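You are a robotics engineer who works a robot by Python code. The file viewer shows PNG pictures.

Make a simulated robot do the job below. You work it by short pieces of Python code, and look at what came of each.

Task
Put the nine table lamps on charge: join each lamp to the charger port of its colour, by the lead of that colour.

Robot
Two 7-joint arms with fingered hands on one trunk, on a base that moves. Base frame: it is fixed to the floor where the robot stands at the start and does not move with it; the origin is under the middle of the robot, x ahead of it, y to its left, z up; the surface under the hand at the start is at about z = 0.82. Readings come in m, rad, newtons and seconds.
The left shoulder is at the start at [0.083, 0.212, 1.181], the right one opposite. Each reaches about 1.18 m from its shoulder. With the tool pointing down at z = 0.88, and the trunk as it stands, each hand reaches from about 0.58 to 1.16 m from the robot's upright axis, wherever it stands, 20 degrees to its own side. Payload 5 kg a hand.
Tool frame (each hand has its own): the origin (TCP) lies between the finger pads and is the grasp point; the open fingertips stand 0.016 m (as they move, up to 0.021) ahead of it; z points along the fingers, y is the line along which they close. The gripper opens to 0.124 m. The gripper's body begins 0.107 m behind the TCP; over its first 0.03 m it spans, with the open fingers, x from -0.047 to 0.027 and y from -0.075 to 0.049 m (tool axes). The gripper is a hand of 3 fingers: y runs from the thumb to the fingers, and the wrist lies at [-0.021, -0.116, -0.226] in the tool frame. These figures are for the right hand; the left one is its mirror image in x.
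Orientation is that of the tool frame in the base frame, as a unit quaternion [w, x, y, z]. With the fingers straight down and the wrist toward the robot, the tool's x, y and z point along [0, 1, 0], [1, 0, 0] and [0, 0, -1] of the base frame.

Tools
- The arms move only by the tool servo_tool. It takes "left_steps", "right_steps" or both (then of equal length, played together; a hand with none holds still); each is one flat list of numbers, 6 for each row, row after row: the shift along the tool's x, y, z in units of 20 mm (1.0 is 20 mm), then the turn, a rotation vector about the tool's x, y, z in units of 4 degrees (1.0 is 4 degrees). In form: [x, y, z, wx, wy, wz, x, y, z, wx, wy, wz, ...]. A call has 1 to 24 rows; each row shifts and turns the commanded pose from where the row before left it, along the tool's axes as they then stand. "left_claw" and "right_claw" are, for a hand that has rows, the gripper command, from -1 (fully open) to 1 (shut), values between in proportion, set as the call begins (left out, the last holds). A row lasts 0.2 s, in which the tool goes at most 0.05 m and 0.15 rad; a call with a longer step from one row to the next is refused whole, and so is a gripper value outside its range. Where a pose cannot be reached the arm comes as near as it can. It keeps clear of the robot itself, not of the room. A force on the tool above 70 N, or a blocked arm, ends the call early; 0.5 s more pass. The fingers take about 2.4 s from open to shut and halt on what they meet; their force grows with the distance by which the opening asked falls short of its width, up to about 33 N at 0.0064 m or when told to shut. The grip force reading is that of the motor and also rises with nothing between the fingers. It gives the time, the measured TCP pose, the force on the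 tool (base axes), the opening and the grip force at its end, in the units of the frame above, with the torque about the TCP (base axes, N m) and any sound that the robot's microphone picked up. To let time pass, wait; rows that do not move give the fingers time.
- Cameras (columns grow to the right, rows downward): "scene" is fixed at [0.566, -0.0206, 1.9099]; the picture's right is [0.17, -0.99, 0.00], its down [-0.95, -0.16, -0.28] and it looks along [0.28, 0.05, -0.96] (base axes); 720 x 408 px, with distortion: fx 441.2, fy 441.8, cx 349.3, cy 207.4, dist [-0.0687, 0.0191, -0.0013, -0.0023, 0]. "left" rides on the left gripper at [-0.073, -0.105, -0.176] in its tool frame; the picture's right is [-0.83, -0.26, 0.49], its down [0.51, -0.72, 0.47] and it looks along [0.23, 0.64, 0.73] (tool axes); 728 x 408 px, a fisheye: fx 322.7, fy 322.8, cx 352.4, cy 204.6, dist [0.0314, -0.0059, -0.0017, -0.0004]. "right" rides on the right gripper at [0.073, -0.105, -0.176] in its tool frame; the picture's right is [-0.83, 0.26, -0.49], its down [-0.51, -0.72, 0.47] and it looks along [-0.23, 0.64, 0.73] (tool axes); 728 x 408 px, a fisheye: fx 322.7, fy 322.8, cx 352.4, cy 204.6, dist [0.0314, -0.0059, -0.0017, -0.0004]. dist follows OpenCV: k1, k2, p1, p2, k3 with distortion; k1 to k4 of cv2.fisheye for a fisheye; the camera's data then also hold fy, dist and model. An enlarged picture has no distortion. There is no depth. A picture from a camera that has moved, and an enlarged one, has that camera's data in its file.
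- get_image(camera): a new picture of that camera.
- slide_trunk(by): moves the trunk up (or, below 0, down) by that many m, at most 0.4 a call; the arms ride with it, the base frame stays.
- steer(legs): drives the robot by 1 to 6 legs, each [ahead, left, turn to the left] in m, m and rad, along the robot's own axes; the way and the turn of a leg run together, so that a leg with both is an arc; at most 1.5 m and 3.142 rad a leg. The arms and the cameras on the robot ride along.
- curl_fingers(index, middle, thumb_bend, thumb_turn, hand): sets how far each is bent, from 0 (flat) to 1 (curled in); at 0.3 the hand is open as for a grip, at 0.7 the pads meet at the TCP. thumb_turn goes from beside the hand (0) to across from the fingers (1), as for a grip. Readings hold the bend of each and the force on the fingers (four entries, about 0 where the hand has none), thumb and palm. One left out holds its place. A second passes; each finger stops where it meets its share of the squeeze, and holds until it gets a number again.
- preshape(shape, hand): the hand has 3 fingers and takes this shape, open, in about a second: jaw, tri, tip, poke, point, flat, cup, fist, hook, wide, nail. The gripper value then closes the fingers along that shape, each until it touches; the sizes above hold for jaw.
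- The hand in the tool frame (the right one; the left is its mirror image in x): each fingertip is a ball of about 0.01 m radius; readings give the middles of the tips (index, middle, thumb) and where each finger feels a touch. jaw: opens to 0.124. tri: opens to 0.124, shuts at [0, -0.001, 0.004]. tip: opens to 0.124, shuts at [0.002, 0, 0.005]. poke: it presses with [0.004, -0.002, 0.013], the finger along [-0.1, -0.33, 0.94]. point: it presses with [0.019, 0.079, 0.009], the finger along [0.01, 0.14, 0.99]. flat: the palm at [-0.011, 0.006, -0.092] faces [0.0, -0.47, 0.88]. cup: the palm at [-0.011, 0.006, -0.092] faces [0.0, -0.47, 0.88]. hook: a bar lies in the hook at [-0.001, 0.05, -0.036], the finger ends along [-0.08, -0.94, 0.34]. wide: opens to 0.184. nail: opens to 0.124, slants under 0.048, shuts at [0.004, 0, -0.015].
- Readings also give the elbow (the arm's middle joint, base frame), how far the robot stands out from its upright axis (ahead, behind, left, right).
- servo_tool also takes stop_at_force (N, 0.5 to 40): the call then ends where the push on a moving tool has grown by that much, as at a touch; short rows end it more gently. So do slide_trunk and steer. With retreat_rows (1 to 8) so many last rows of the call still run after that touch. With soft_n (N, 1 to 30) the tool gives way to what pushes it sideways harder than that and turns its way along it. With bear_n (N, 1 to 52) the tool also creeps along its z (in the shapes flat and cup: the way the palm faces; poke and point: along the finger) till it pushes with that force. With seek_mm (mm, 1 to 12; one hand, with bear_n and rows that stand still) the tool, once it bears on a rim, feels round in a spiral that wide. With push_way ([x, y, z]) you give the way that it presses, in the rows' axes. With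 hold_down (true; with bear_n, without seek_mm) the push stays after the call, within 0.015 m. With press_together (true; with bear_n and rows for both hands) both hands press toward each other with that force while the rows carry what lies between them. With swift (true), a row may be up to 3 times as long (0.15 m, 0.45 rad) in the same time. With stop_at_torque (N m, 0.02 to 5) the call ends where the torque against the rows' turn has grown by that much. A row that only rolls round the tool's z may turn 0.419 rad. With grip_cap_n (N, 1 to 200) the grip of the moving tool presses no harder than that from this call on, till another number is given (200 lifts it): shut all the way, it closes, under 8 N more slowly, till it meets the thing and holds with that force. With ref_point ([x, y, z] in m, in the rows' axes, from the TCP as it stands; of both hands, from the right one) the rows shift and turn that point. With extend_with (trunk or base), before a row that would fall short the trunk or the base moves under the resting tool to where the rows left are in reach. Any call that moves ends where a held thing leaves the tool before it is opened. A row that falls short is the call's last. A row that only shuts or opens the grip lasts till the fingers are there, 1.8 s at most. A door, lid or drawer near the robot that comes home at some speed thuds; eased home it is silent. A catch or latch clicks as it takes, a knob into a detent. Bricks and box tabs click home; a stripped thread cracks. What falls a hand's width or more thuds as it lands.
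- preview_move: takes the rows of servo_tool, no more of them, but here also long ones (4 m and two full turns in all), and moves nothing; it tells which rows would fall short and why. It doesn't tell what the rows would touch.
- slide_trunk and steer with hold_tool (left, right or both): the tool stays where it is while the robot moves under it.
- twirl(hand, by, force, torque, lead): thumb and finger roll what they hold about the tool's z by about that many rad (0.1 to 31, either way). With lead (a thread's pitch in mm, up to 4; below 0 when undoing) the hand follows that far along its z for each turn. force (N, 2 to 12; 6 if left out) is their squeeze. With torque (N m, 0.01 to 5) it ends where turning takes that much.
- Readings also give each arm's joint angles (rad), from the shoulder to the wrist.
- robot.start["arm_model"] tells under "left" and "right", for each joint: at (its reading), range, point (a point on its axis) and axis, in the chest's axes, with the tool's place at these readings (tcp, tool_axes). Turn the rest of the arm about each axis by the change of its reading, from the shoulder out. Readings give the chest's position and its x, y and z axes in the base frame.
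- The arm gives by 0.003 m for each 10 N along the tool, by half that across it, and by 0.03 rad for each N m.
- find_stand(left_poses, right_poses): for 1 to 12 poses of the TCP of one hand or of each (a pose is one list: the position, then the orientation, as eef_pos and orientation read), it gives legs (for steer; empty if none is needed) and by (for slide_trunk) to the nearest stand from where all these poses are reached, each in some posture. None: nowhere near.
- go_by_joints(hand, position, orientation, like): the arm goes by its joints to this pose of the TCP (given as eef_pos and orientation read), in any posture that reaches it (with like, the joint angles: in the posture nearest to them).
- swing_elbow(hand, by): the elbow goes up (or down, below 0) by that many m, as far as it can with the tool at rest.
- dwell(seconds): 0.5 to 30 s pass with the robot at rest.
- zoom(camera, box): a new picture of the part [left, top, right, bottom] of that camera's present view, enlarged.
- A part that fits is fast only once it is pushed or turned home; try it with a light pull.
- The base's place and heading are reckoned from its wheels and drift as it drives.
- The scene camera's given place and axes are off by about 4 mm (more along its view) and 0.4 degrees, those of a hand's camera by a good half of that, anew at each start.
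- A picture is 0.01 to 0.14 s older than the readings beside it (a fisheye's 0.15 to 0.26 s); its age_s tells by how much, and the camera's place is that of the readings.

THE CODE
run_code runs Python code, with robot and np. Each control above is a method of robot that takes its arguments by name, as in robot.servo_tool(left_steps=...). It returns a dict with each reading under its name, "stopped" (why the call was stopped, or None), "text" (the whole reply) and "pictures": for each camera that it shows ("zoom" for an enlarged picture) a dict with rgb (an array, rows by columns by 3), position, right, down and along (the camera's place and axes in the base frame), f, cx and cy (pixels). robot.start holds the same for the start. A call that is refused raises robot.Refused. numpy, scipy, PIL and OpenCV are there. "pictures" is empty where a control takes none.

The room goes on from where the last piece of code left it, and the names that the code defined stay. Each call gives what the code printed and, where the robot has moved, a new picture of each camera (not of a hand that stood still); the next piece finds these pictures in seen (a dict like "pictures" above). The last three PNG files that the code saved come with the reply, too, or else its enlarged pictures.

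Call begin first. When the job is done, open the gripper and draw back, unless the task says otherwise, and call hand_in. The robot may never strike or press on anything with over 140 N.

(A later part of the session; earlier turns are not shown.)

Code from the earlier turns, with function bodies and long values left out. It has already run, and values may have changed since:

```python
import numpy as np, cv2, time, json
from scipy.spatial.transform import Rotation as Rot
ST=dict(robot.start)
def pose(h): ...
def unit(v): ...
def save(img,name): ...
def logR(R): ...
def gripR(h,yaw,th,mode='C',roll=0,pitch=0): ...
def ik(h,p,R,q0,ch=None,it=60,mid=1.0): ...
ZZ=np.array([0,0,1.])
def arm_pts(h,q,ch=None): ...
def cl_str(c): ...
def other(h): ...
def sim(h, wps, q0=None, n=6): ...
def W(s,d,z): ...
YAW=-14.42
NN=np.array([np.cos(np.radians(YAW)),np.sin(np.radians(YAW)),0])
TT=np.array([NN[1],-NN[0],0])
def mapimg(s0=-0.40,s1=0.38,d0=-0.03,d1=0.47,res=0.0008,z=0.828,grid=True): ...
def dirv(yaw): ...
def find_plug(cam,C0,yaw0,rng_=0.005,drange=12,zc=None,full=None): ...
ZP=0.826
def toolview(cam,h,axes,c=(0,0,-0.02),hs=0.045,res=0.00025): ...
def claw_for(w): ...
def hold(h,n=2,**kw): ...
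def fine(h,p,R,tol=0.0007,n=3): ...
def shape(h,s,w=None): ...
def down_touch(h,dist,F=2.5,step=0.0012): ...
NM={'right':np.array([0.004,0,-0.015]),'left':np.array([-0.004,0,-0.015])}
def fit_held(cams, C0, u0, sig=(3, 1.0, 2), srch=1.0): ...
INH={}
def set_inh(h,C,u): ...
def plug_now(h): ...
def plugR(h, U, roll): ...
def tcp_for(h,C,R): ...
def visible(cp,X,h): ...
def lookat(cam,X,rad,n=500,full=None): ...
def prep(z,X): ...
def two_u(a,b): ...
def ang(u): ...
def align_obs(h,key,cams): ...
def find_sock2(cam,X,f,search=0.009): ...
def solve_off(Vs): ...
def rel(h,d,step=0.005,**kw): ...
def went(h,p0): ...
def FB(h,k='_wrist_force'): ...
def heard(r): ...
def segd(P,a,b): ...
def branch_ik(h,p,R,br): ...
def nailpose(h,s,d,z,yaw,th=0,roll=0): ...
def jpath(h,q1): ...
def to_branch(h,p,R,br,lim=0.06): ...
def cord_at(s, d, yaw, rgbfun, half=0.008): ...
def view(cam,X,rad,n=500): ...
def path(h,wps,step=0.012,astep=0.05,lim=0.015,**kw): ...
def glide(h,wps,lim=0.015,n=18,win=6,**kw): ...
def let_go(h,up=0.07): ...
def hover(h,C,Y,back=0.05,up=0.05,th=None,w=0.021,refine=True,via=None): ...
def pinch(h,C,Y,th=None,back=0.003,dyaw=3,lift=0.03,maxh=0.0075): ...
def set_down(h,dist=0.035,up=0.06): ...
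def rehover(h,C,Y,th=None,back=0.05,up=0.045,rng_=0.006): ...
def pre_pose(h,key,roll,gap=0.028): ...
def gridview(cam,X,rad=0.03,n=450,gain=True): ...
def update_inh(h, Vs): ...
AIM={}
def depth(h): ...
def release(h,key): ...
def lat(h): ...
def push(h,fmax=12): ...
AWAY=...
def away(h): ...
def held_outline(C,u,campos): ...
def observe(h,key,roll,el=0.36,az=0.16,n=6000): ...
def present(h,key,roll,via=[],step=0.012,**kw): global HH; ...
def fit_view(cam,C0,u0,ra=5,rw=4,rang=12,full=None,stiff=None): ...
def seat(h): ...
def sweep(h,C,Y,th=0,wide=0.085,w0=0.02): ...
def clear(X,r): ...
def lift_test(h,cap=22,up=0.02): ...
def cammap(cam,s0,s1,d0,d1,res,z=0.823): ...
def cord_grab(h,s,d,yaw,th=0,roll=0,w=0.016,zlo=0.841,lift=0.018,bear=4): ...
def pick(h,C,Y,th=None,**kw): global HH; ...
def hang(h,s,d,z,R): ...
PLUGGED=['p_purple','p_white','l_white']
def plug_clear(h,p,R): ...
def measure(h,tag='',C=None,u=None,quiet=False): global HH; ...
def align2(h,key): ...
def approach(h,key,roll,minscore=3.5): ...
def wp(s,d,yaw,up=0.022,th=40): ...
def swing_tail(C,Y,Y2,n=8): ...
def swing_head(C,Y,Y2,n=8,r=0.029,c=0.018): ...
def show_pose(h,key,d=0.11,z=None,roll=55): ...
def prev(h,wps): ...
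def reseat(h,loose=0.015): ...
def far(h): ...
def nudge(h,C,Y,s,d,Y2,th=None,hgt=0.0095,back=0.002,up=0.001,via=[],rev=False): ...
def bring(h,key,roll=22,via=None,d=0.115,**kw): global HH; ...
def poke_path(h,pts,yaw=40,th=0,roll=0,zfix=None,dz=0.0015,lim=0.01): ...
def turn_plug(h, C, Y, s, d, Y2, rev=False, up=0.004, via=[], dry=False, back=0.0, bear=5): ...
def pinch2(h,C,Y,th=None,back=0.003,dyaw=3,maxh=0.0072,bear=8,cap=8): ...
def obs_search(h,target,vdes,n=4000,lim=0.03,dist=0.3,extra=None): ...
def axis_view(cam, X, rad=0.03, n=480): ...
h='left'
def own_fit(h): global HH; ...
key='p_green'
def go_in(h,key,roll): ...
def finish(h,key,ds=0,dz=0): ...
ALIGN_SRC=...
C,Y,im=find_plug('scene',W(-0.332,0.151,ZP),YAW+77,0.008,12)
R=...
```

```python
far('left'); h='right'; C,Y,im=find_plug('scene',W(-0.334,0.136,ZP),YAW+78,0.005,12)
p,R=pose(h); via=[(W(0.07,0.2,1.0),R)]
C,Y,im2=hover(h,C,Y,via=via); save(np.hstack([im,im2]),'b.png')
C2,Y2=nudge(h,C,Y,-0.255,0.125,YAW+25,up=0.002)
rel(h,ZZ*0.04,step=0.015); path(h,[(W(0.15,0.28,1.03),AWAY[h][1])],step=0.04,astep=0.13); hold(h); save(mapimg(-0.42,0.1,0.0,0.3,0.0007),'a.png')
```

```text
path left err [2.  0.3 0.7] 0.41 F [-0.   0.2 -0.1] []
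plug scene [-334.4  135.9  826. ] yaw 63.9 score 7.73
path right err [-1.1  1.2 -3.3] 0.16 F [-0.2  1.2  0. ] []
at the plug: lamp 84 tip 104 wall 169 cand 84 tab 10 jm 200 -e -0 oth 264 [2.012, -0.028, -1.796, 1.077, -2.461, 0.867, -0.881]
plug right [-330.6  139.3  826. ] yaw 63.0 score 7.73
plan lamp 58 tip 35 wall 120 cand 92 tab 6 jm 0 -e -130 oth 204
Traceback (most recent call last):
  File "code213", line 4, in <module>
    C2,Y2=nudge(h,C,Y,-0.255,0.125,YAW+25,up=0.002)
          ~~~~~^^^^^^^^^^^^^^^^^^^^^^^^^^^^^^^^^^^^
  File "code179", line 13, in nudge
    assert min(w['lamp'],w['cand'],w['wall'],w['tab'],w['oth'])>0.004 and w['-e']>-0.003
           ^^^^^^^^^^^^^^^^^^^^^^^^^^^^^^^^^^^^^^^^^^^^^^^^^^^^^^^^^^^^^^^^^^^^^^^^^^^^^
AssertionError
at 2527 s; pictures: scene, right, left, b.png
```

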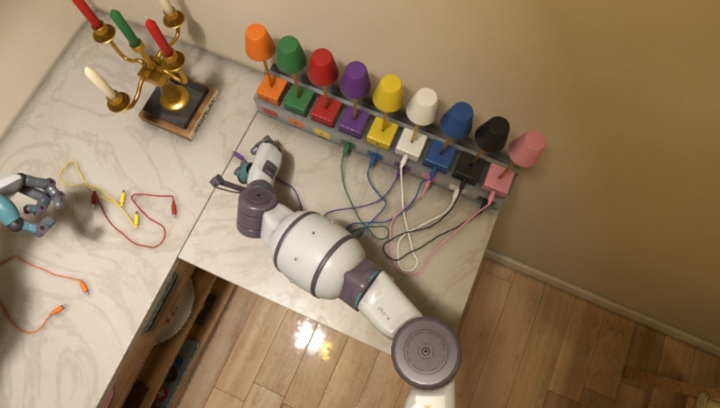

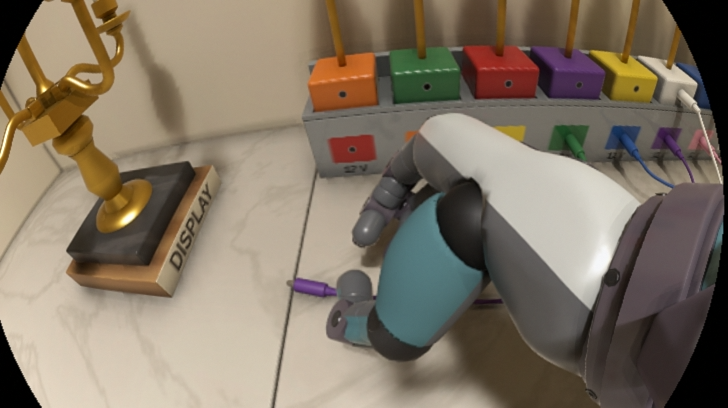

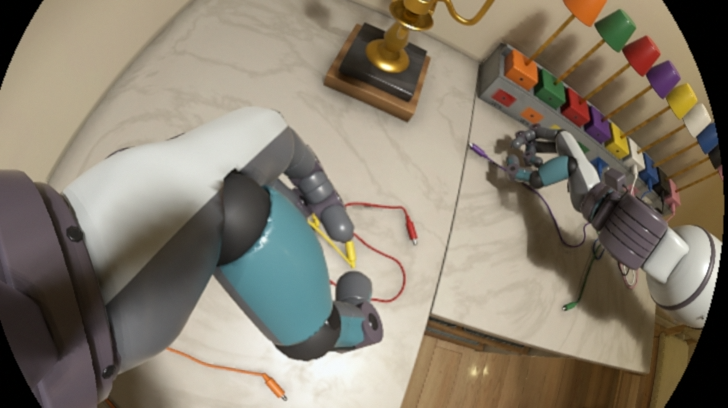

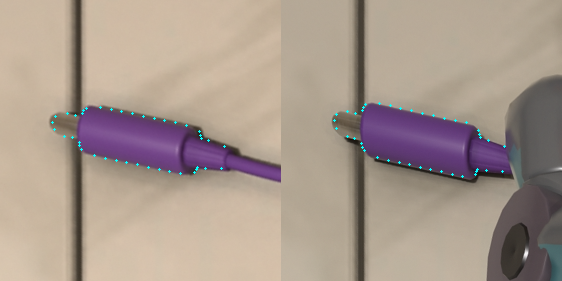

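```python
R0=gripR(h,Y-3,40); p0=C+ZZ*0.01-R0@NM[h]
for s,d in ((-0.25,0.125),(-0.2,0.12),(-0.17,0.12),(-0.25,0.2),(-0.22,0.18)):
    out=[]
    for yaw in (55,45,35):
        R=gripR(h,YAW+yaw-3,40); w,q=sim(h,[(p0,R0),(W(s,d,0.836)-R@NM[h],R)])
        R=gripR('left',YAW+yaw+3,40); w2,q2=sim('left',[AWAY['left'],(W(s,d,0.95)-R@NM['left'],R),(W(s,d,0.83)-R@NM['left'],R)])
        out.append('%d: R %d/%d L %d/%d lamp %d'%(yaw,w['jm']*1000,w['-e']*1000,w2['jm']*1000,w2['-e']*1000,w2['lamp']*1000))
    print(s,d,out)
```

```text
-0.25 0.125 ['55: R 196/0 L 180/0 lamp 37', '45: R 156/0 L 235/0 lamp 60', '35: R 44/0 L 284/0 lamp 83']
-0.2 0.12 ['55: R 196/0 L 160/0 lamp 31', '45: R 196/0 L 217/0 lamp 51', '35: R 196/0 L 264/0 lamp 74']
-0.17 0.12 ['55: R 196/0 L 147/0 lamp 33', '45: R 196/0 L 206/0 lamp 56', '35: R 196/0 L 253/0 lamp 79']
-0.25 0.2 ['55: R 196/0 L 173/0 lamp 111', '45: R 196/0 L 209/0 lamp 133', '35: R 112/0 L 237/0 lamp 157']
-0.22 0.18 ['55: R 196/0 L 167/0 lamp 93', '45: R 196/0 L 208/0 lamp 112', '35: R 180/0 L 240/0 lamp 134']
at 2527 s; pictures: none, as the robot has not moved
```

```python
C2,Y2=nudge(h,C,Y,-0.243,0.125,YAW+39,up=0.002)
rel(h,ZZ*0.04,step=0.015); path(h,[(W(0.15,0.28,1.03),AWAY[h][1])],step=0.04,astep=0.13); hold(h); save(mapimg(-0.42,0.1,0.0,0.3,0.0007),'a.png')
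```

```text
plan lamp 91 tip 97 wall 176 cand 92 tab 14 jm 122 -e -0 oth 235
nudge: nails off by [ 0.1 -0.4 10.4] None
  held 0.0043 [[-0.0002, 0.0035, -0.0061], None, [-0.0031, -0.007, -0.0062]]
path right err [-0.7 -0.1  0.2] 0.38 F [0.  0.  2.1] []
  still [[0.0, 0.005, -0.0062], None, [-0.0017, -0.0084, -0.0061]]
path right err [-2.   0.6 -1.3] 0.47 F [0.  0.6 0. ] []
at 2548 s; pictures: scene, right, a.png
```

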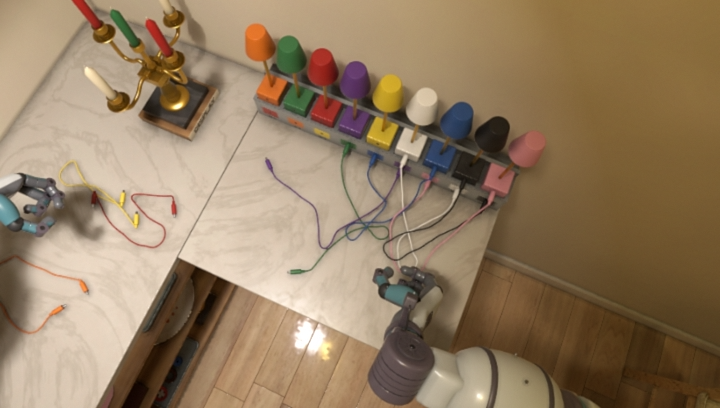

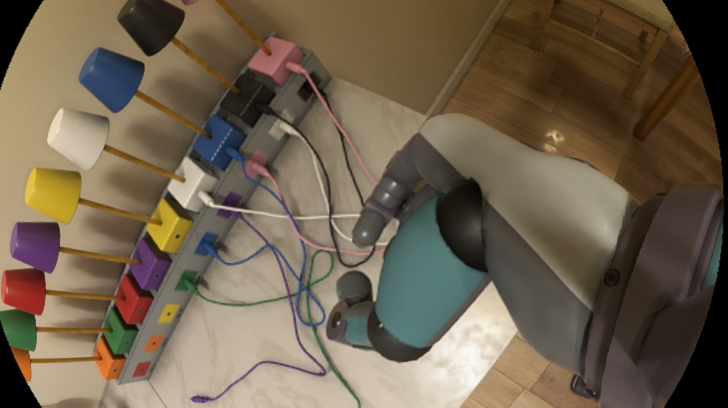

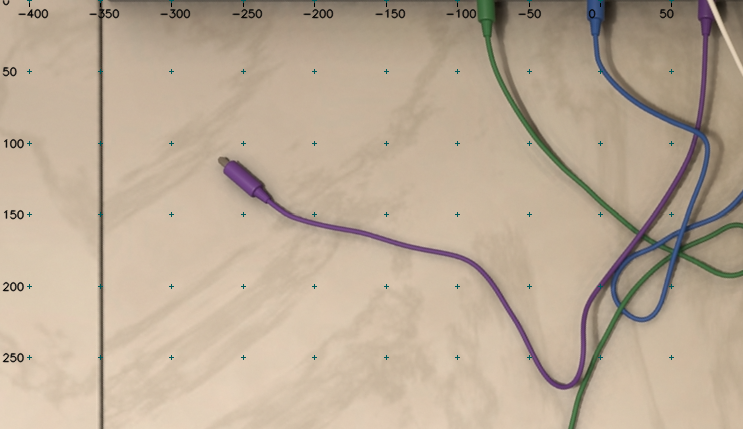

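```python
h='left'; C,Y,im=find_plug('scene',W(-0.251,0.124,ZP),YAW+48,0.005,12)
R=gripR(h,Y+3,40); w,q=sim(h,[AWAY[h],(C+ZZ*0.13-dirv(Y)*0.05-R@NM[h],R),(C+ZZ*0.035-R@NM[h],R),(C+ZZ*0.004-R@NM[h],R)]); print(cl_str(w),np.round(q,2)); assert w['lamp']>0.012 and w['jm']>0.05
C,Y,im2=hover(h,C,Y,via=[AWAY[h]]); save(np.hstack([im,im2]),'a.png')
pick(h,C,Y,back=0.003); own_fit(h)
```

```text
plug scene [-250.6  124.5  826. ] yaw 34.6 score 7.83
lamp 52 tip 94 wall 132 cand 155 tab 9 jm 190 -e -0 oth 128 [ 2.08  0.21 -2.07  0.89 -2.    1.72  0.06]
path left err [-0.1 -1.5  1.5] 0.18 F [-0.1  0.7  0.2] []
at the plug: lamp 71 tip 94 wall 139 cand 155 tab 10 jm 268 -e -0 oth 142 [2.136, 0.302, -2.012, 1.166, -2.03, 1.822, 0.14]
plug left [-247.9  123.8  826. ] yaw 33.6 score 7.76
STOPPED stopped in row 14 (left hand): the force on the tool changed by as much as was asked; the commanded pose now lies on the row's line, as far along as the tool got
nails off (along, across, up) [-0.8 -0.8  5.1] [None, None, [0.0028, -0.024, -0.0056]]
pressed [-1.1 -0.6  5.8] [None, None, [0.0026, -0.0224, -0.0057]] [0.7 0.8 8.2]
l t 2566.8 SD [-250.   121.   815.2] F [1.4, -1.5, 8.0] open 0.0059 grip 8.2 ff [6.1, 0.1, 0.1, 0.0, 13.4, 0.0]
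   tips [-0.007, 0.0098, -0.0156] [-0.0049, -0.0158, -0.0166] touch [[-0.0054, 0.0028, -0.0125], None, [-0.002, -0.0143, -0.0103]] stopped None
closed [-0.2 -1.   3.2]
grip 7.8 [[-0.0039, 0.004, -0.0132], None, [-0.004, -0.0079, -0.0137]]
own view 5.82 [ 1.1 -3.5 -0.4] squeeze 8.1
at 2570 s; pictures: scene, left, a.png, p.png
```

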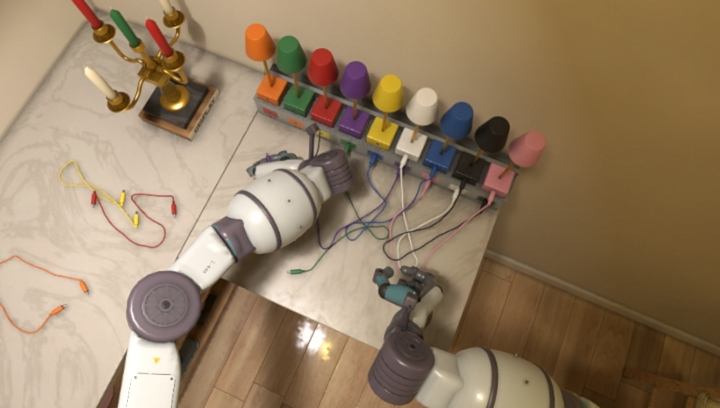

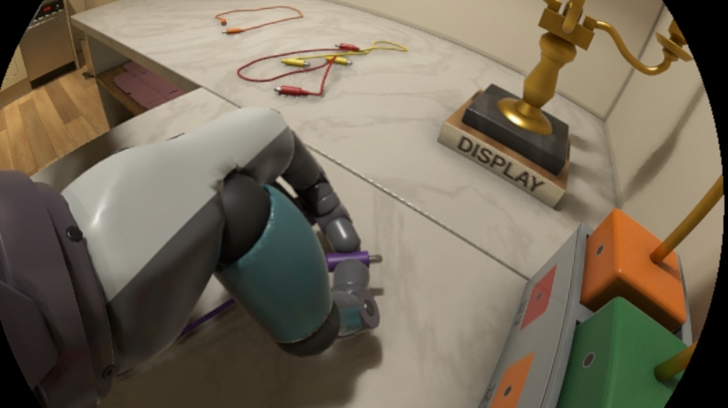

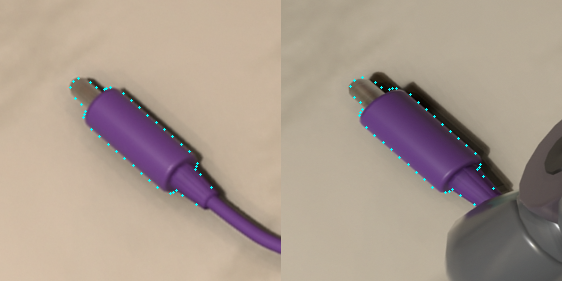

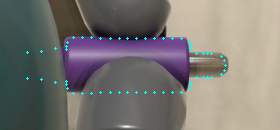

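```python
key='l_purple'; p,R=pose(h); bring(h,key,25,via=[(p+ZZ*0.05-NN*0.02,R)])
```

```text
lamp 20 tip -8 wall 77 cand 164 tab 55 jm 241 -e -0 oth 116 [ 2.1   0.33 -1.72  1.12 -2.07  1.23 -0.48]
path left err [ 0.9 -1.1  0.6] 0.65 F [0.6 0.2 0.1] []
[[-0.0031, 0.0039, -0.0131], None, [-0.0039, -0.0067, -0.0129]]
final pose lamp 19 tip -8 wall 77 cand 284 tab 90 jm 0.71 e 0.0000
obs cost 0.02 cam [0.253  0.095  1.0415] tcp [0.0878 0.1787 0.9153] lamp 76 tip 159 wall 155 cand 508 tab 40 jm 333 -e -0 oth 144
path right err [-0.7 -1.3  0.8] 0.17 F [ 0.6  0.1 -0.1] []
 [5.9, 6.6] in hand [-4.3 -3.5 -8.8] [-0.847 -0.104  0.522] tilt 31.6 yaw +4.5 pitch +4.8
  side view offset [ 0.2 -1.7 -0.1]
 [6.3, 6.6] in hand [-4.2 -3.4 -9. ] [-0.844 -0.107  0.525] tilt 31.9 yaw +4.2 pitch +4.8
  side view offset [ 0.2 -1.8 -0.1]
15 {} lamp 15 tip -7 wall 78 cand 278 tab 96 jm 615 -e -0 oth 108
25 {'p_green': 27} lamp 18 tip -7 wall 78 cand 277 tab 89 jm 692 -e -0 oth 130
33 {'p_green': 24} lamp 19 tip -7 wall 78 cand 275 tab 83 jm 725 -e -0 oth 147
at 2580 s; pictures: scene, right, left, b.png
```

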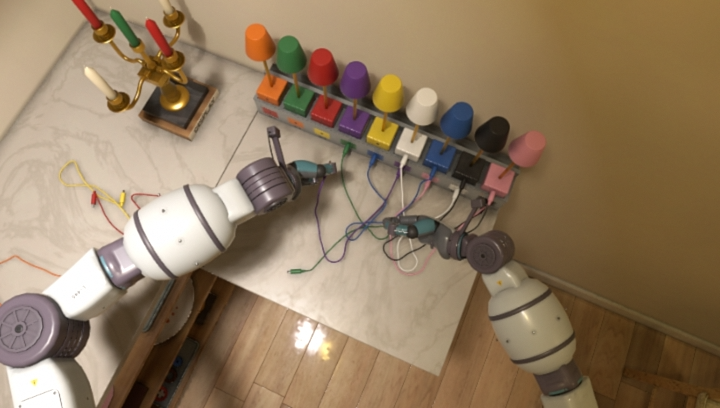

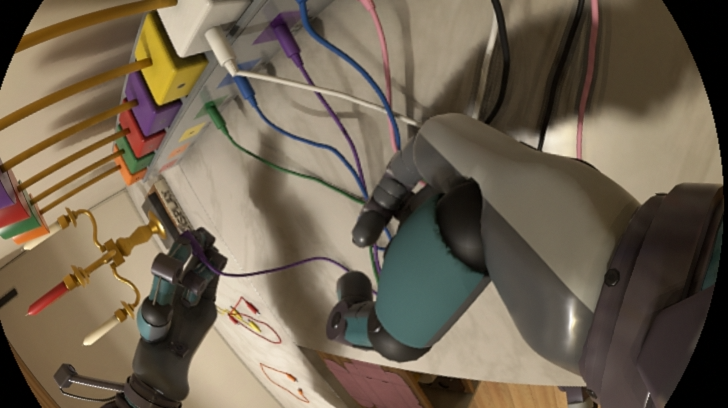

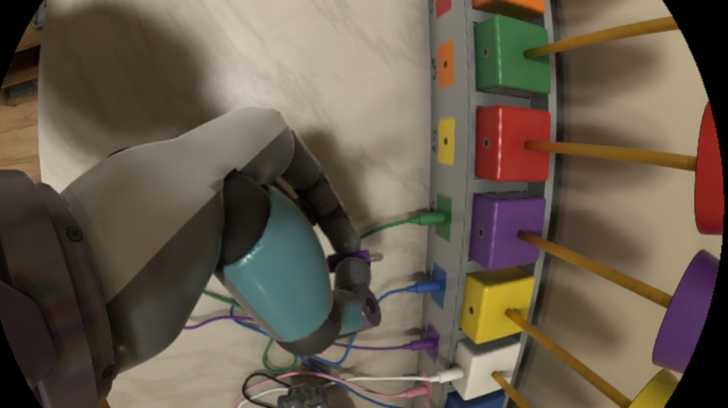

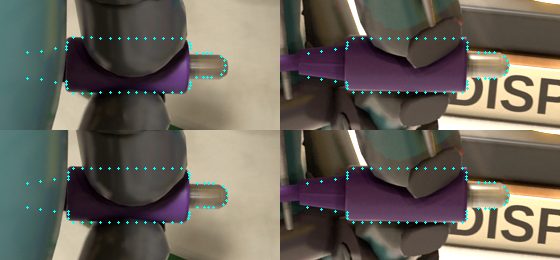

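```python
go_in(h,key,27)
```

```text
path left err [ 0.4 -0.2  0.9] 0.2 F [-0.3  0.4 -0.2] []
lamp 19 tip -7 wall 78 cand 277 tab 88 jm 700 -e -0 oth 135 {'p_green': 27}
  left score 5.88 x [-1.1 -2.8 -0.4] sock 0.90 [-0.2  0.   3.1] wn [ 1.   -0.07] e 2.0
  right score 7.34 x [ 1.4 -0.9 -0. ] sock 0.90 [ 7.6 -0.  -0.5] wn [ 0.37 -0.93] e 2.0
 off [ 1.9 -0.  -1.4] gaps [22. 22.] lsq [ 1.8 22.  -1.4]
 left over [ 1.2 -0.  -0.6] gap 1.1
at 2591 s; pictures: scene, left, b.png, c.png
```

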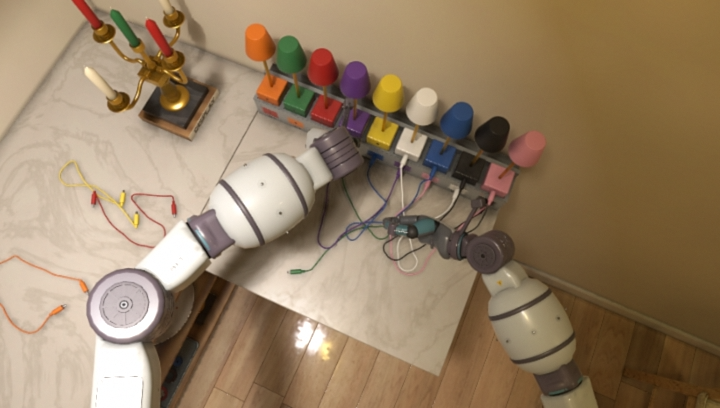

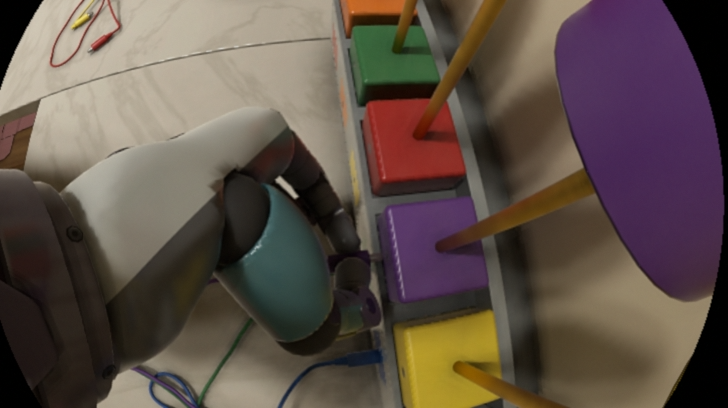

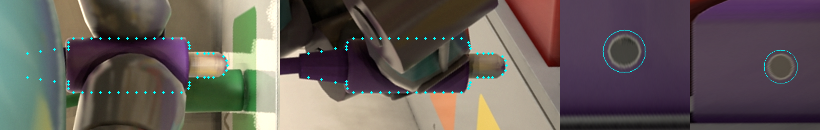

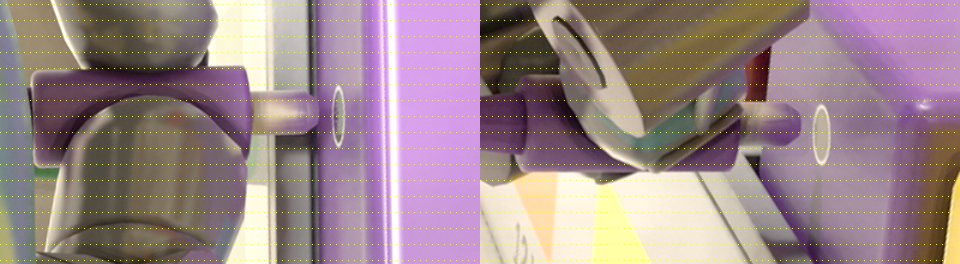

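```python
finish(h,key,ds=0.5,dz=-1.1)
```

```text
-1.7:(0,0,-0) 1.2:(0,-0,-0) 2.6:(1,-2,0) 3.4:(0,-3,0) 4.9:(0,-5,-1) 7.7:(1,-7,-1) 9.8:(1,-6,0) 12.3:(0,-6,-1) 12.8:(-1,-10,1) ['heard: snap'] against aim [0.9 0.  0.7]
True
seated: +-1.0 mm [ -0.9 -14.5  -0.3]
released []
at 2616 s; pictures: scene, left, d.png
```

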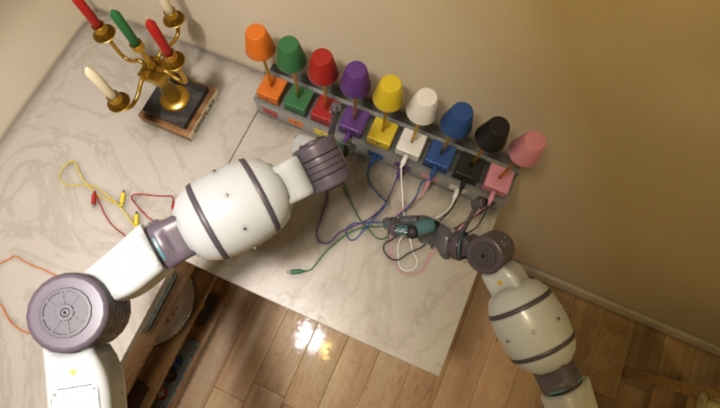

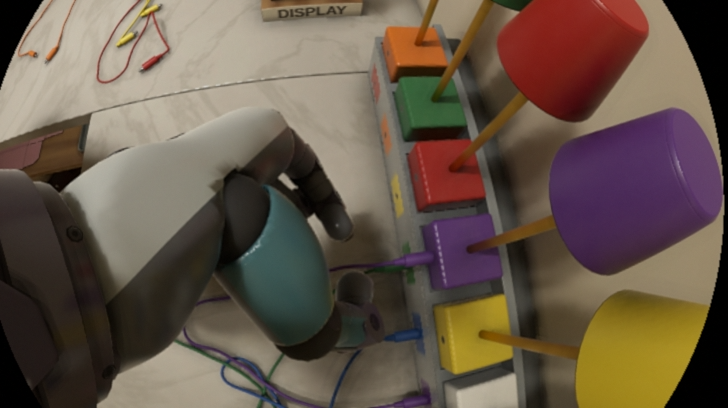

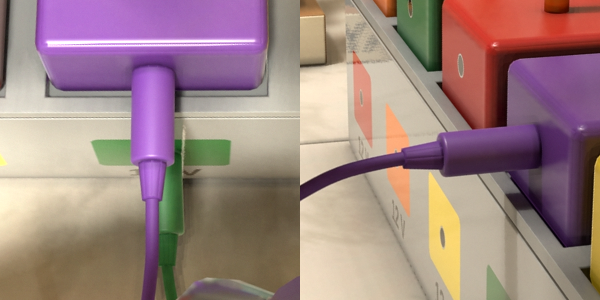

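```python
p,R=pose('left'); path('left',[(W(-0.1,0.2,1.0),R),(W(-0.12,0.36,1.05),gripR('left',YAW-10,40))],step=0.04,astep=0.13)
away('right'); hold('right')
save(mapimg(-0.82,-0.28,0.22,0.76,0.0007),'a.png')
```

```text
path left err [-2.1 -1.8  0.4] 0.51 F [0.1 0.1 0.2] []
path right err [-0.9  0.6 -0.5] 0.28 F [ 0.1  1.1 -0.4] []
at 2623 s; pictures: scene, right, left, a.png
```

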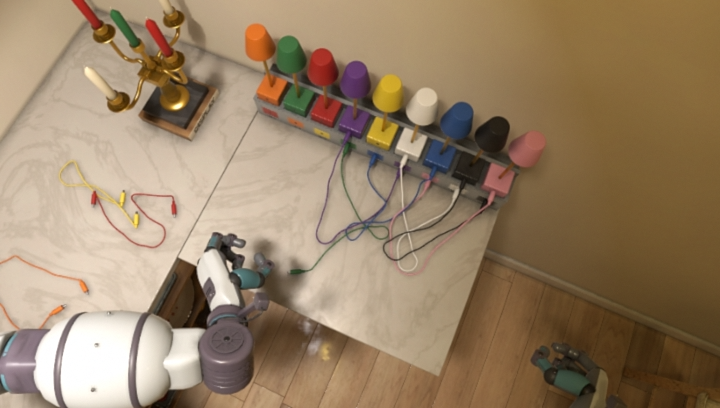

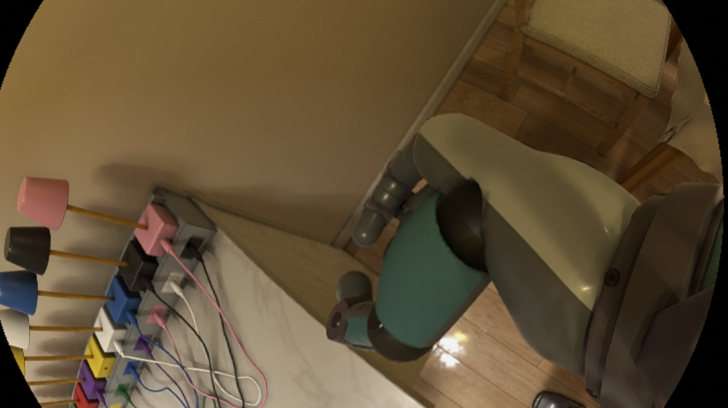

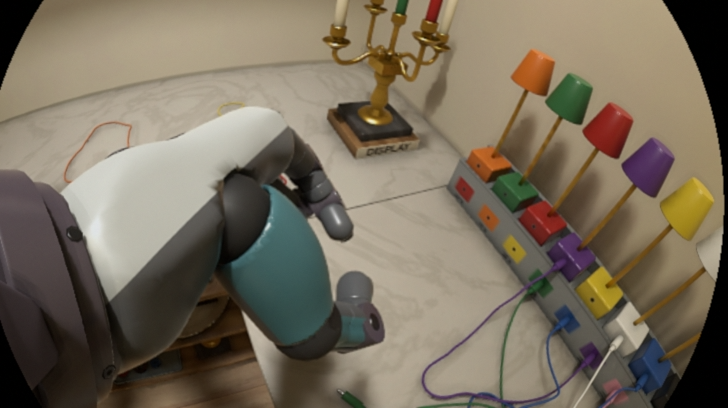

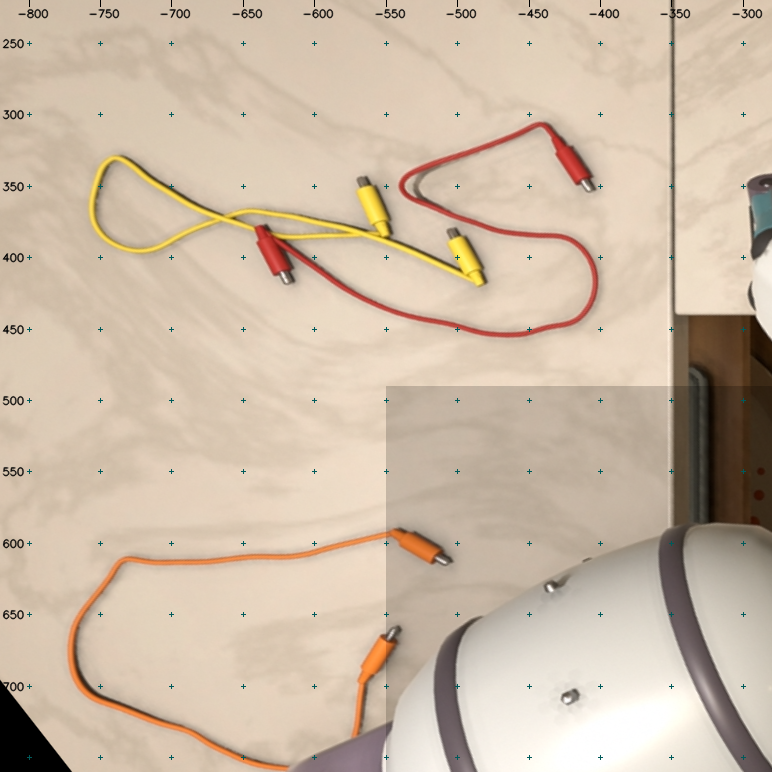

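```python
h='left'; C,Y,im=find_plug('scene',W(-0.418,0.336,ZP),YAW-143,0.005,12)
for th in (0,20,40):
    out=[]
    for yaw in (-145,-130,-115,-100,-85,-70,37,60,80,100):
        R=gripR(h,YAW+yaw,th); Rm=gripR(h,YAW+(yaw-10)/2,th); w,q=sim(h,[(W(-0.3,0.35,1.03),Rm),(C+ZZ*0.12-R@NM[h],R),(C+ZZ*0.005-R@NM[h],R)]); out.append('%d:%d/%d/c%d'%(yaw,w['jm']*1000,w['-e']*1000,min(w['cand'],w['wall'])*1000))
    print(th,' '.join(out))
```

```text
plug scene [-419.6  335.5  826. ] yaw -159.4 score 8.27
0 -145:0/-384/c66 -130:0/-303/c70 -115:0/-208/c81 -100:0/-88/c96 -85:156/0/c98 -70:236/0/c97 37:155/0/c98 60:130/0/c46 80:85/0/c12 100:50/0/c-7
20 -145:0/-380/c21 -130:0/-309/c42 -115:0/-230/c52 -100:0/-142/c70 -85:0/-37/c89 -70:205/0/c92 37:206/0/c138 60:164/0/c113 80:120/0/c72 100:59/0/c39
40 -145:0/-365/c2 -130:0/-307/c27 -115:0/-234/c37 -100:0/-154/c56 -85:0/-72/c77 -70:36/0/c88 37:201/0/c133 60:156/0/c130 80:102/0/c125 100:24/0/c87
at 2623 s; pictures: 3159_zoom.png
```

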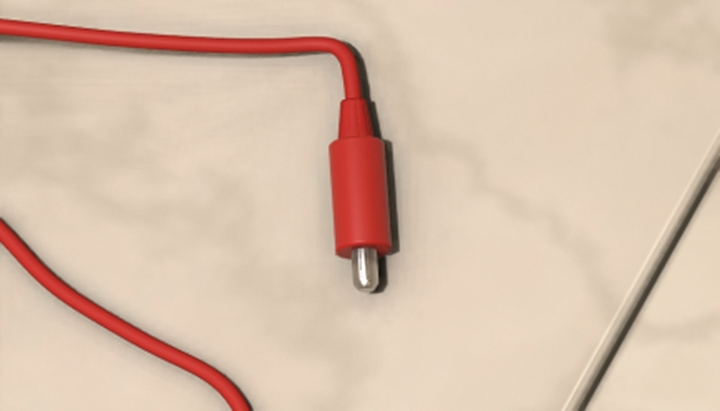

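```python
Y=YAW+((Y-YAW+180)%360-180)
for dY,th in ((65,20),(75,20),(75,35),(60,35)): turn_plug(h,C,Y,-0.25,0.32,Y+dY,rev=True,th=th,dry=True)
```

```text
lamp 124 tip 290 wall 204 cand 138 tab 26 jm 170 -e -0 oth 464 [ 2.23  0.46 -2.17  1.16 -1.17  1.84  0.63]
lamp 114 tip 291 wall 193 cand 138 tab 26 jm 162 -e -0 oth 464 [ 2.21  0.46 -2.16  1.09 -1.08  1.85  0.73]
lamp 102 tip 292 wall 178 cand 134 tab 18 jm 83 -e -0 oth 463 [ 2.2   0.35 -2.26  1.03 -1.13  1.92  0.85]
lamp 130 tip 290 wall 207 cand 134 tab 18 jm 126 -e -0 oth 463 [ 2.24  0.38 -2.26  1.2  -1.3   1.88  0.73]
at 2623 s; pictures: none, as the robot has not moved
```

```python
turn_plug(h,C,Y,-0.26,0.30,Y+80,rev=True,th=20,up=0.008)
p,R=pose(h); path(h,[(W(-0.2,0.36,1.0),gripR(h,YAW+35,40)),(W(-0.10,0.38,1.05),gripR('left',YAW-10,40))],step=0.04,astep=0.13); hold(h)
save(mapimg(-0.80,-0.15,0.18,0.55,0.0008),'a.png')
```

```text
lamp 89 tip 271 wall 169 cand 130 tab 26 jm 132 -e -0 oth 464 [ 2.18  0.41 -2.16  0.94 -1.04  1.88  0.72]
path left err [ 3.6 -1.4  0.2] 0.17 F [0.4 0.6 0.3] []
plug left [-417.   335.4  826. ] yaw -160.1 score 8.06
STOPPED stopped in row 13 (left hand): the force on the tool changed by as much as was asked; the commanded pose now lies on the row's line, as far along as the tool got
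nails off (along, across, up) [0.3 2.2 5.4] [None, None, [0.0021, -0.0124, -0.0058]]
STOPPED stopped in row 5 (left hand): the force on the tool changed by as much as was asked; the commanded pose now lies on the row's line, as far along as the tool got
nails off (along, across, up) [-0.9 -3.1  5.2] None
STOPPED stopped in row 6 (left hand): the force on the tool changed by as much as was asked; the commanded pose now lies on the row's line, as far along as the tool got
nails off (along, across, up) [0.6 1.6 4.4] [None, None, [0.0018, -0.0128, -0.006]]
pressed [0.4 1.7 3.9] [None, None, [0.0014, -0.013, -0.006]] [ 0.3 -0.3  3.6]
l t 2646.2 SD [-417.3  335.6  814. ] F [-0.2, -0.9, 5.2] open 0.0062 grip 8.4 ff [5.4, 0.1, 0.1, 0.0, 10.6, 0.0]
   tips [-0.0061, 0.0107, -0.0153] [-0.0025, -0.0152, -0.0172] touch [[-0.0043, 0.004, -0.0123], None, [-0.0009, -0.0093, -0.0099]] stopped None
closed [-1.4  0.3  3.5]
grip 4.8 [[-0.005, 0.0026, -0.0123], None, [-0.004, -0.0078, -0.0107]]
path left err [ 0.8 -0.7 -1.4] 0.24 F [ 0.4 -0.1  0.1] []
[[-0.0036, 0.0034, -0.0112], None, [-0.0038, -0.0069, -0.0105]]
STOPPED stopped in row 8 (left hand): the force on the tool changed by as much as was asked; the commanded pose now lies on the row's line, as far along as the tool got
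down True [-259.  300.  829.]
path left err [ 0.7 -0.5 -0.9] 0.47 F [ 0.1 -0.6 -0.6] []
at 2665 s; pictures: scene, left, b.png, a.png
```

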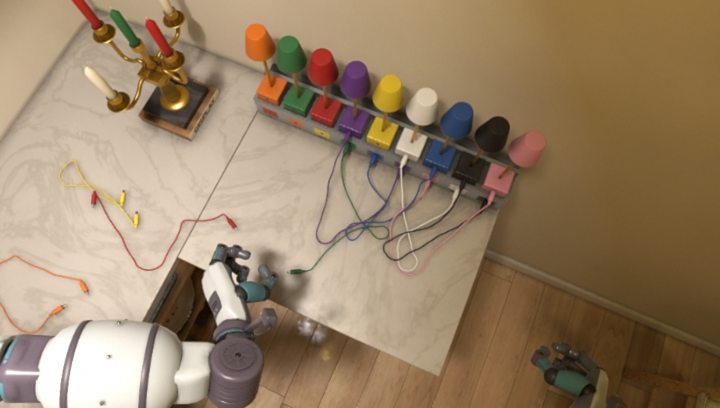

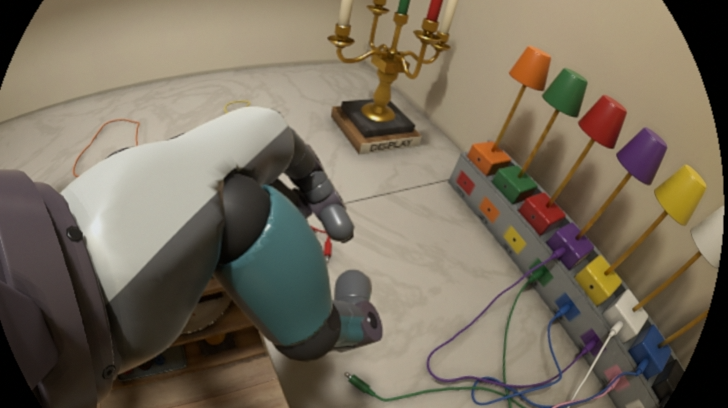

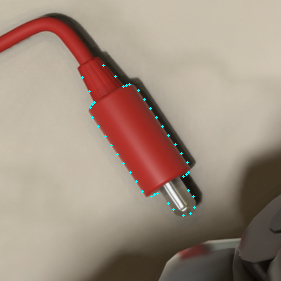

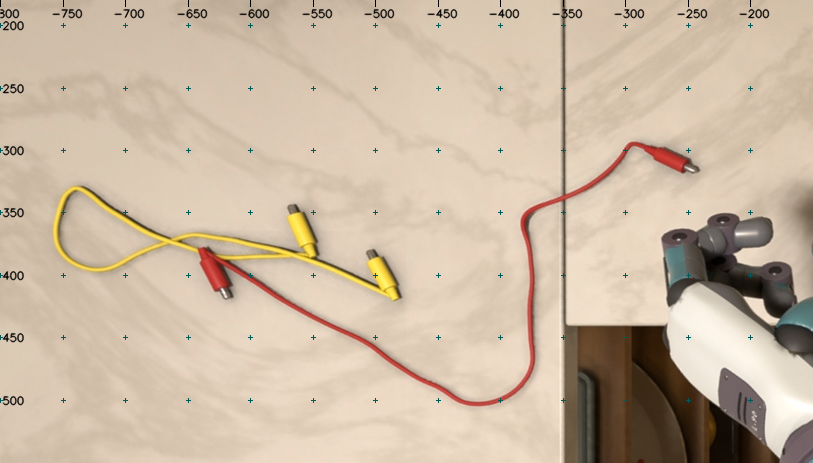

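```python
C,Y,im=find_plug('scene',W(-0.264,0.307,ZP),YAW-114,0.005,12); Y=YAW+((Y-YAW+180)%360-180)
for s,d,dY,th in ((-0.385,0.20,30,30),(-0.385,0.20,20,40),(-0.38,0.22,30,30)): turn_plug(h,C,Y,s,d,Y+dY,rev=True,th=th,dry=True)
for s,d in ((-0.385,0.2),(-0.33,0.19)):
    out=[]
    for yaw in (-80,-70,-60,-45):
        R=gripR(h,YAW+yaw+3,40); w,q=sim(h,[(W(s,d,0.95)-dirv(YAW+yaw)*0.05-R@NM[h],R),(W(s,d,0.83)-R@NM[h],R)]); out.append('%d:%d/%d/c%d'%(yaw,w['jm']*1000,w['-e']*1000,w['cand']*1000))
    print(s,d,out)
turn_plug('right',C,Y,-0.385,0.2,Y+60,rev=True,th=20,dry=True)
```

```text
plug scene [-263.1  307.7  826. ] yaw -129.1 score 8.17
lamp 39 tip 191 wall 111 cand 53 tab 21 jm 0 -e -26 oth 401 [ 1.95  0.06 -2.07  0.03 -1.64  1.94 -0.08]
lamp 37 tip 173 wall 112 cand 73 tab 15 jm 139 -e -0 oth 394 [ 1.98  0.16 -2.1   0.36 -1.79  1.87  0.07]
lamp 47 tip 197 wall 114 cand 50 tab 21 jm 57 -e -6 oth 401 [ 1.98  0.16 -2.05  0.24 -1.63  1.95  0.04]
-0.385 0.2 ['-80:0/-33/c-22', '-70:161/0/c-3', '-60:161/0/c12', '-45:161/0/c29']
-0.33 0.19 ['-80:17/0/c19', '-70:168/0/c35', '-60:167/0/c52', '-45:167/0/c69']
lamp 136 tip 181 wall 137 cand 49 tab 26 jm 8 -e -0 oth -87 [ 1.91 -0.39 -1.54  0.34 -1.69  0.71 -2.66]
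at 2665 s; pictures: 3203_zoom.png
```

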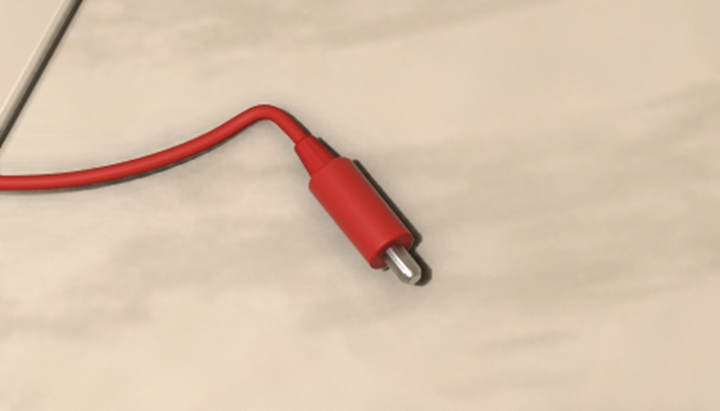

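```python
keep=INH[h]; t=np.radians(34); INH[h]=(np.array([-0.004,-0.002,-0.009]),unit(np.array([-np.cos(t),-0.09,np.sin(t)])))
R=gripR(h,Y+3,40); PB=(W(-0.2,0.40,1.12),gripR(h,YAW-70,40))
b=branch_ik(h,*PB,'B'); print(b)
def simq(h,wps,p0,R0,q0):
    q=np.array(q0); out=[]
    for p1,R1 in wps:
        rv=logR(R0.T@R1); m=max(2,int(np.linalg.norm(rv)/0.2),int(np.linalg.norm(p1-p0)/0.04)); worst={}
        for t in np.linspace(0,1,m+1)[1:]:
            q,e,mg,pts=ik(h,p0+(p1-p0)*t,R0@Rot.from_rotvec(rv*t).as_matrix(),q,it=14,mid=0.5); c=clear(*arm_pts(h,q)); c['jm']=mg; c['-e']=-e
            for k,v in c.items(): worst[k]=min(worst.get(k,9),v)
        print(cl_str(worst),np.round(q,2)); p0,R0=p1,R1
simq(h,[(C+ZZ*0.13-dirv(Y)*0.05-R@NM[h],R),(C+ZZ*0.004-R@NM[h],R),(C+ZZ*0.1-R@NM[h],R),(W(-0.1,0.25,1.02),gripR(h,YAW-50,40)),show_pose(h,'p_red'),pre_pose(h,'p_red',25,0.045),pre_pose(h,'p_red',25,-0.009)],*PB,b[1])
INH[h]=keep
```

```text
(0.4184528960383518, array([ 1.8729,  1.3889, -1.0732,  2.0948,  1.5651, -0.9075,  1.0691]), array([[0.0827, 0.1275, 1.1805],
       [0.0827, 0.2113, 1.1806],
       [0.1079, 0.3524, 1.1743],
       [0.2009, 0.6761, 1.1689],
       [0.3279, 0.6148, 1.2064],
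       [0.5495, 0.4257, 1.279 ],
       [0.5851, 0.4008, 1.2454]]))
lamp 227 tip 260 wall 277 cand 45 tab 135 jm 560 -e -0 [ 1.69  0.93 -0.99  1.16  2.1  -1.34 -0.31]
lamp 228 tip 267 wall 313 cand 57 tab 9 jm 722 -e -0 [ 1.47  0.91 -0.95  1.25  2.06 -1.19 -0.36]
lamp 242 tip 281 wall 327 cand 84 tab 57 jm 748 -e -0 [ 1.55  0.95 -0.91  1.33  2.04 -1.26 -0.23]
lamp 224 tip 229 wall 308 cand 133 tab 126 jm 476 -e -0 [ 1.71  0.95 -1.07  2.04  0.8  -1.15  1.76]
lamp 120 tip 96 wall 181 cand 41 tab 80 jm 585 -e -0 [ 1.79  0.72 -1.05  1.12  1.37 -1.31  2.12]
lamp 70 tip 53 wall 138 cand 54 tab 30 jm 745 -e -0 [ 1.83  0.61 -1.3   1.11  0.9  -1.25  2.26]
lamp 16 tip -1 wall 84 cand 51 tab 30 jm 786 -e -0 [ 1.87  0.45 -1.28  0.84  0.91 -1.19  2.14]
at 2665 s; pictures: none, as the robot has not moved
```

```python
path(h,[PB],step=0.04,astep=0.13)
to_branch(h,*PB,'B'); print(ST['left_joint angles'])
C,Y,im2=hover(h,C,Y); save(im2,'a.png')
```

```text
path left err [ 0.4  1.2 -0.4] 0.35 F [ 0.1 -0.5  0.2] []
joint path lamp 343 tip 314 wall 233 cand 213 tab 254 oth 597
gj left None [ 1.3  0.5 -0.1] 0.19 [1.829, 1.381, -1.016, 2.093, 1.562, -0.927, 1.068] [0.2025, 0.675, 1.161]
[1.829, 1.381, -1.016, 2.093, 1.562, -0.927, 1.068]
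path left err [-2.  -0.7  0.7] 0.54 F [ 0.1 -0.1  0.1] []
at the plug: lamp 230 tip 271 wall 315 cand 53 tab 10 jm 717 -e -0 oth 598 [1.616, 0.867, -0.997, 1.061, 2.107, -1.347, -0.454]
plug left [-256.8  307.5  826. ] yaw -128.5 score 7.94
at 2679 s; pictures: scene, left, a.png
```

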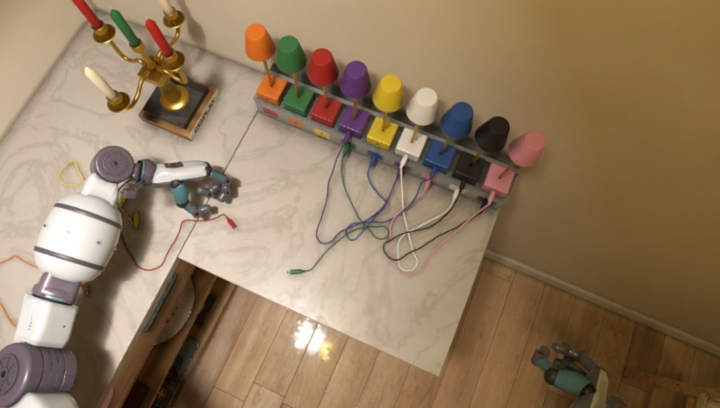

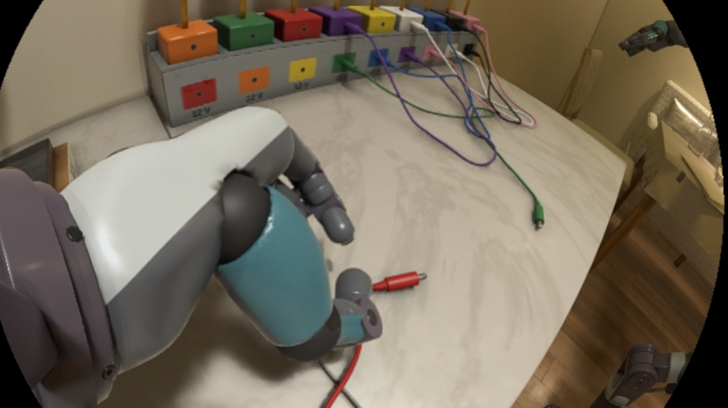

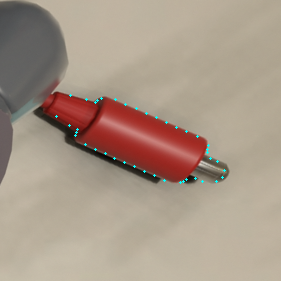

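```python
C,Y,im=rehover(h,C,Y,back=0.04,up=0.04,rng_=0.003)
pick(h,C,Y,back=0.003); own_fit(h); print(ST['left_joint angles'])
```

```text
plug left [-258.4  307.5  826. ] yaw -126.5 score 7.22
STOPPED stopped in row 12 (left hand): the force on the tool changed by as much as was asked; the commanded pose now lies on the row's line, as far along as the tool got
nails off (along, across, up) [-0.3 -1.1  4.7] [None, None, [0.0033, -0.0227, -0.0064]]
pressed [-2.1 -1.6  4.5] [[0.0015, 0.02, -0.006], None, [0.0036, -0.0231, -0.0059]] [-2.   0.  10.5]
l t 2690.0 SD [-258.1  310.4  814.8] F [-1.7, 3.1, 9.0] open 0.0053 grip 8.0 ff [7.5, 0.0, 0.0, 0.1, 15.4, 0.0]
   tips [-0.007, 0.0106, -0.0152] [-0.0052, -0.0161, -0.0171] touch [[-0.0043, 0.0032, -0.0137], None, [-0.0021, -0.0137, -0.0092]] stopped None
closed [-2.2 -2.9  2.9]
grip 8.5 [[-0.0046, 0.0035, -0.0116], None, [-0.0031, -0.0078, -0.0121]]
own view 6.26 [ 1.2 -2.8 -0.2] squeeze 8.5
[1.52, 0.962, -1.011, 1.309, 2.091, -1.127, -0.304]
at 2694 s; pictures: scene, left, p.png
```

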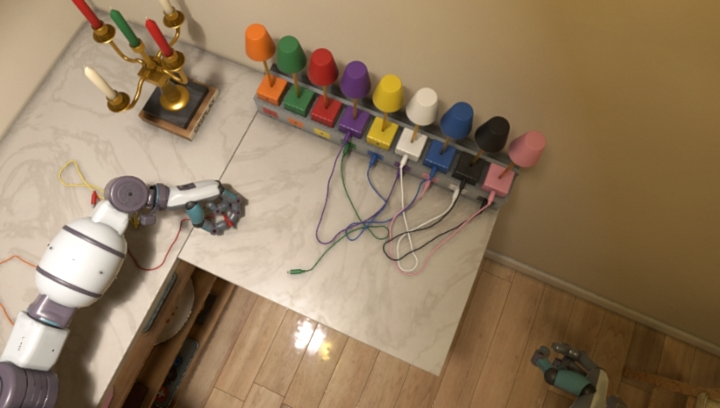

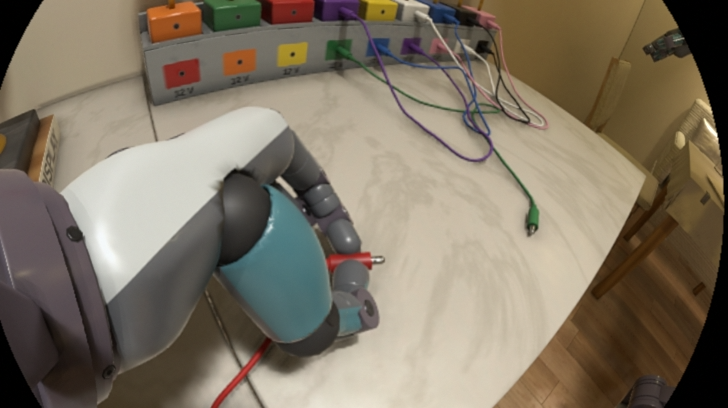

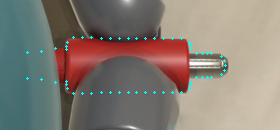

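```python
p,R=pose(h); Ra=gripR(h,YAW-100,40); Rb=gripR(h,YAW-70,40)
WP=[(p+ZZ*0.1,R),hang(h,-0.30,0.46,1.14,Ra),hang(h,-0.22,0.555,1.23,Ra),hang(h,-0.13,0.54,1.23,Ra),hang(h,-0.09,0.36,1.21,Rb),hang(h,-0.04,0.22,1.14,Rb)]
simq(h,WP,p,R,ST['left_joint angles']); prev(h,WP[:4])
```

```text
lamp 242 tip 279 wall 327 cand 92 tab 82 jm 791 -e -0 [ 1.61  0.99 -0.95  1.38  2.06 -1.22 -0.16]
lamp 273 tip 307 wall 228 cand 119 tab 159 jm 700 -e -0 [ 1.59  1.38 -0.72  1.8   2.16 -1.23  0.19]
lamp 450 tip 478 wall 242 cand 293 tab 248 jm 452 -e -0 [ 1.63  1.53 -0.59  2.06  2.26 -1.22  0.42]
lamp 509 tip 532 wall 264 cand 404 tab 245 jm 322 -e -0 [ 1.68  1.36 -0.57  2.19  2.09 -1.2   0.69]
lamp 336 tip 336 wall 284 cand 371 tab 229 jm 331 -e -0 [ 1.91  1.02 -0.87  2.11  1.35 -1.25  1.4 ]
lamp 182 tip 190 wall 252 cand 337 tab 210 jm 462 -e -0 [ 1.91  0.78 -1.05  1.84  1.17 -1.13  1.37]
12 every row is in reach
left fingertips at the last pose, as now bent (base frame): [[0.524, 0.218, 1.237], [0.534, 0.27, 1.268], [0.503, 0.232, 1.236]]
at 2694 s; pictures: scene
```

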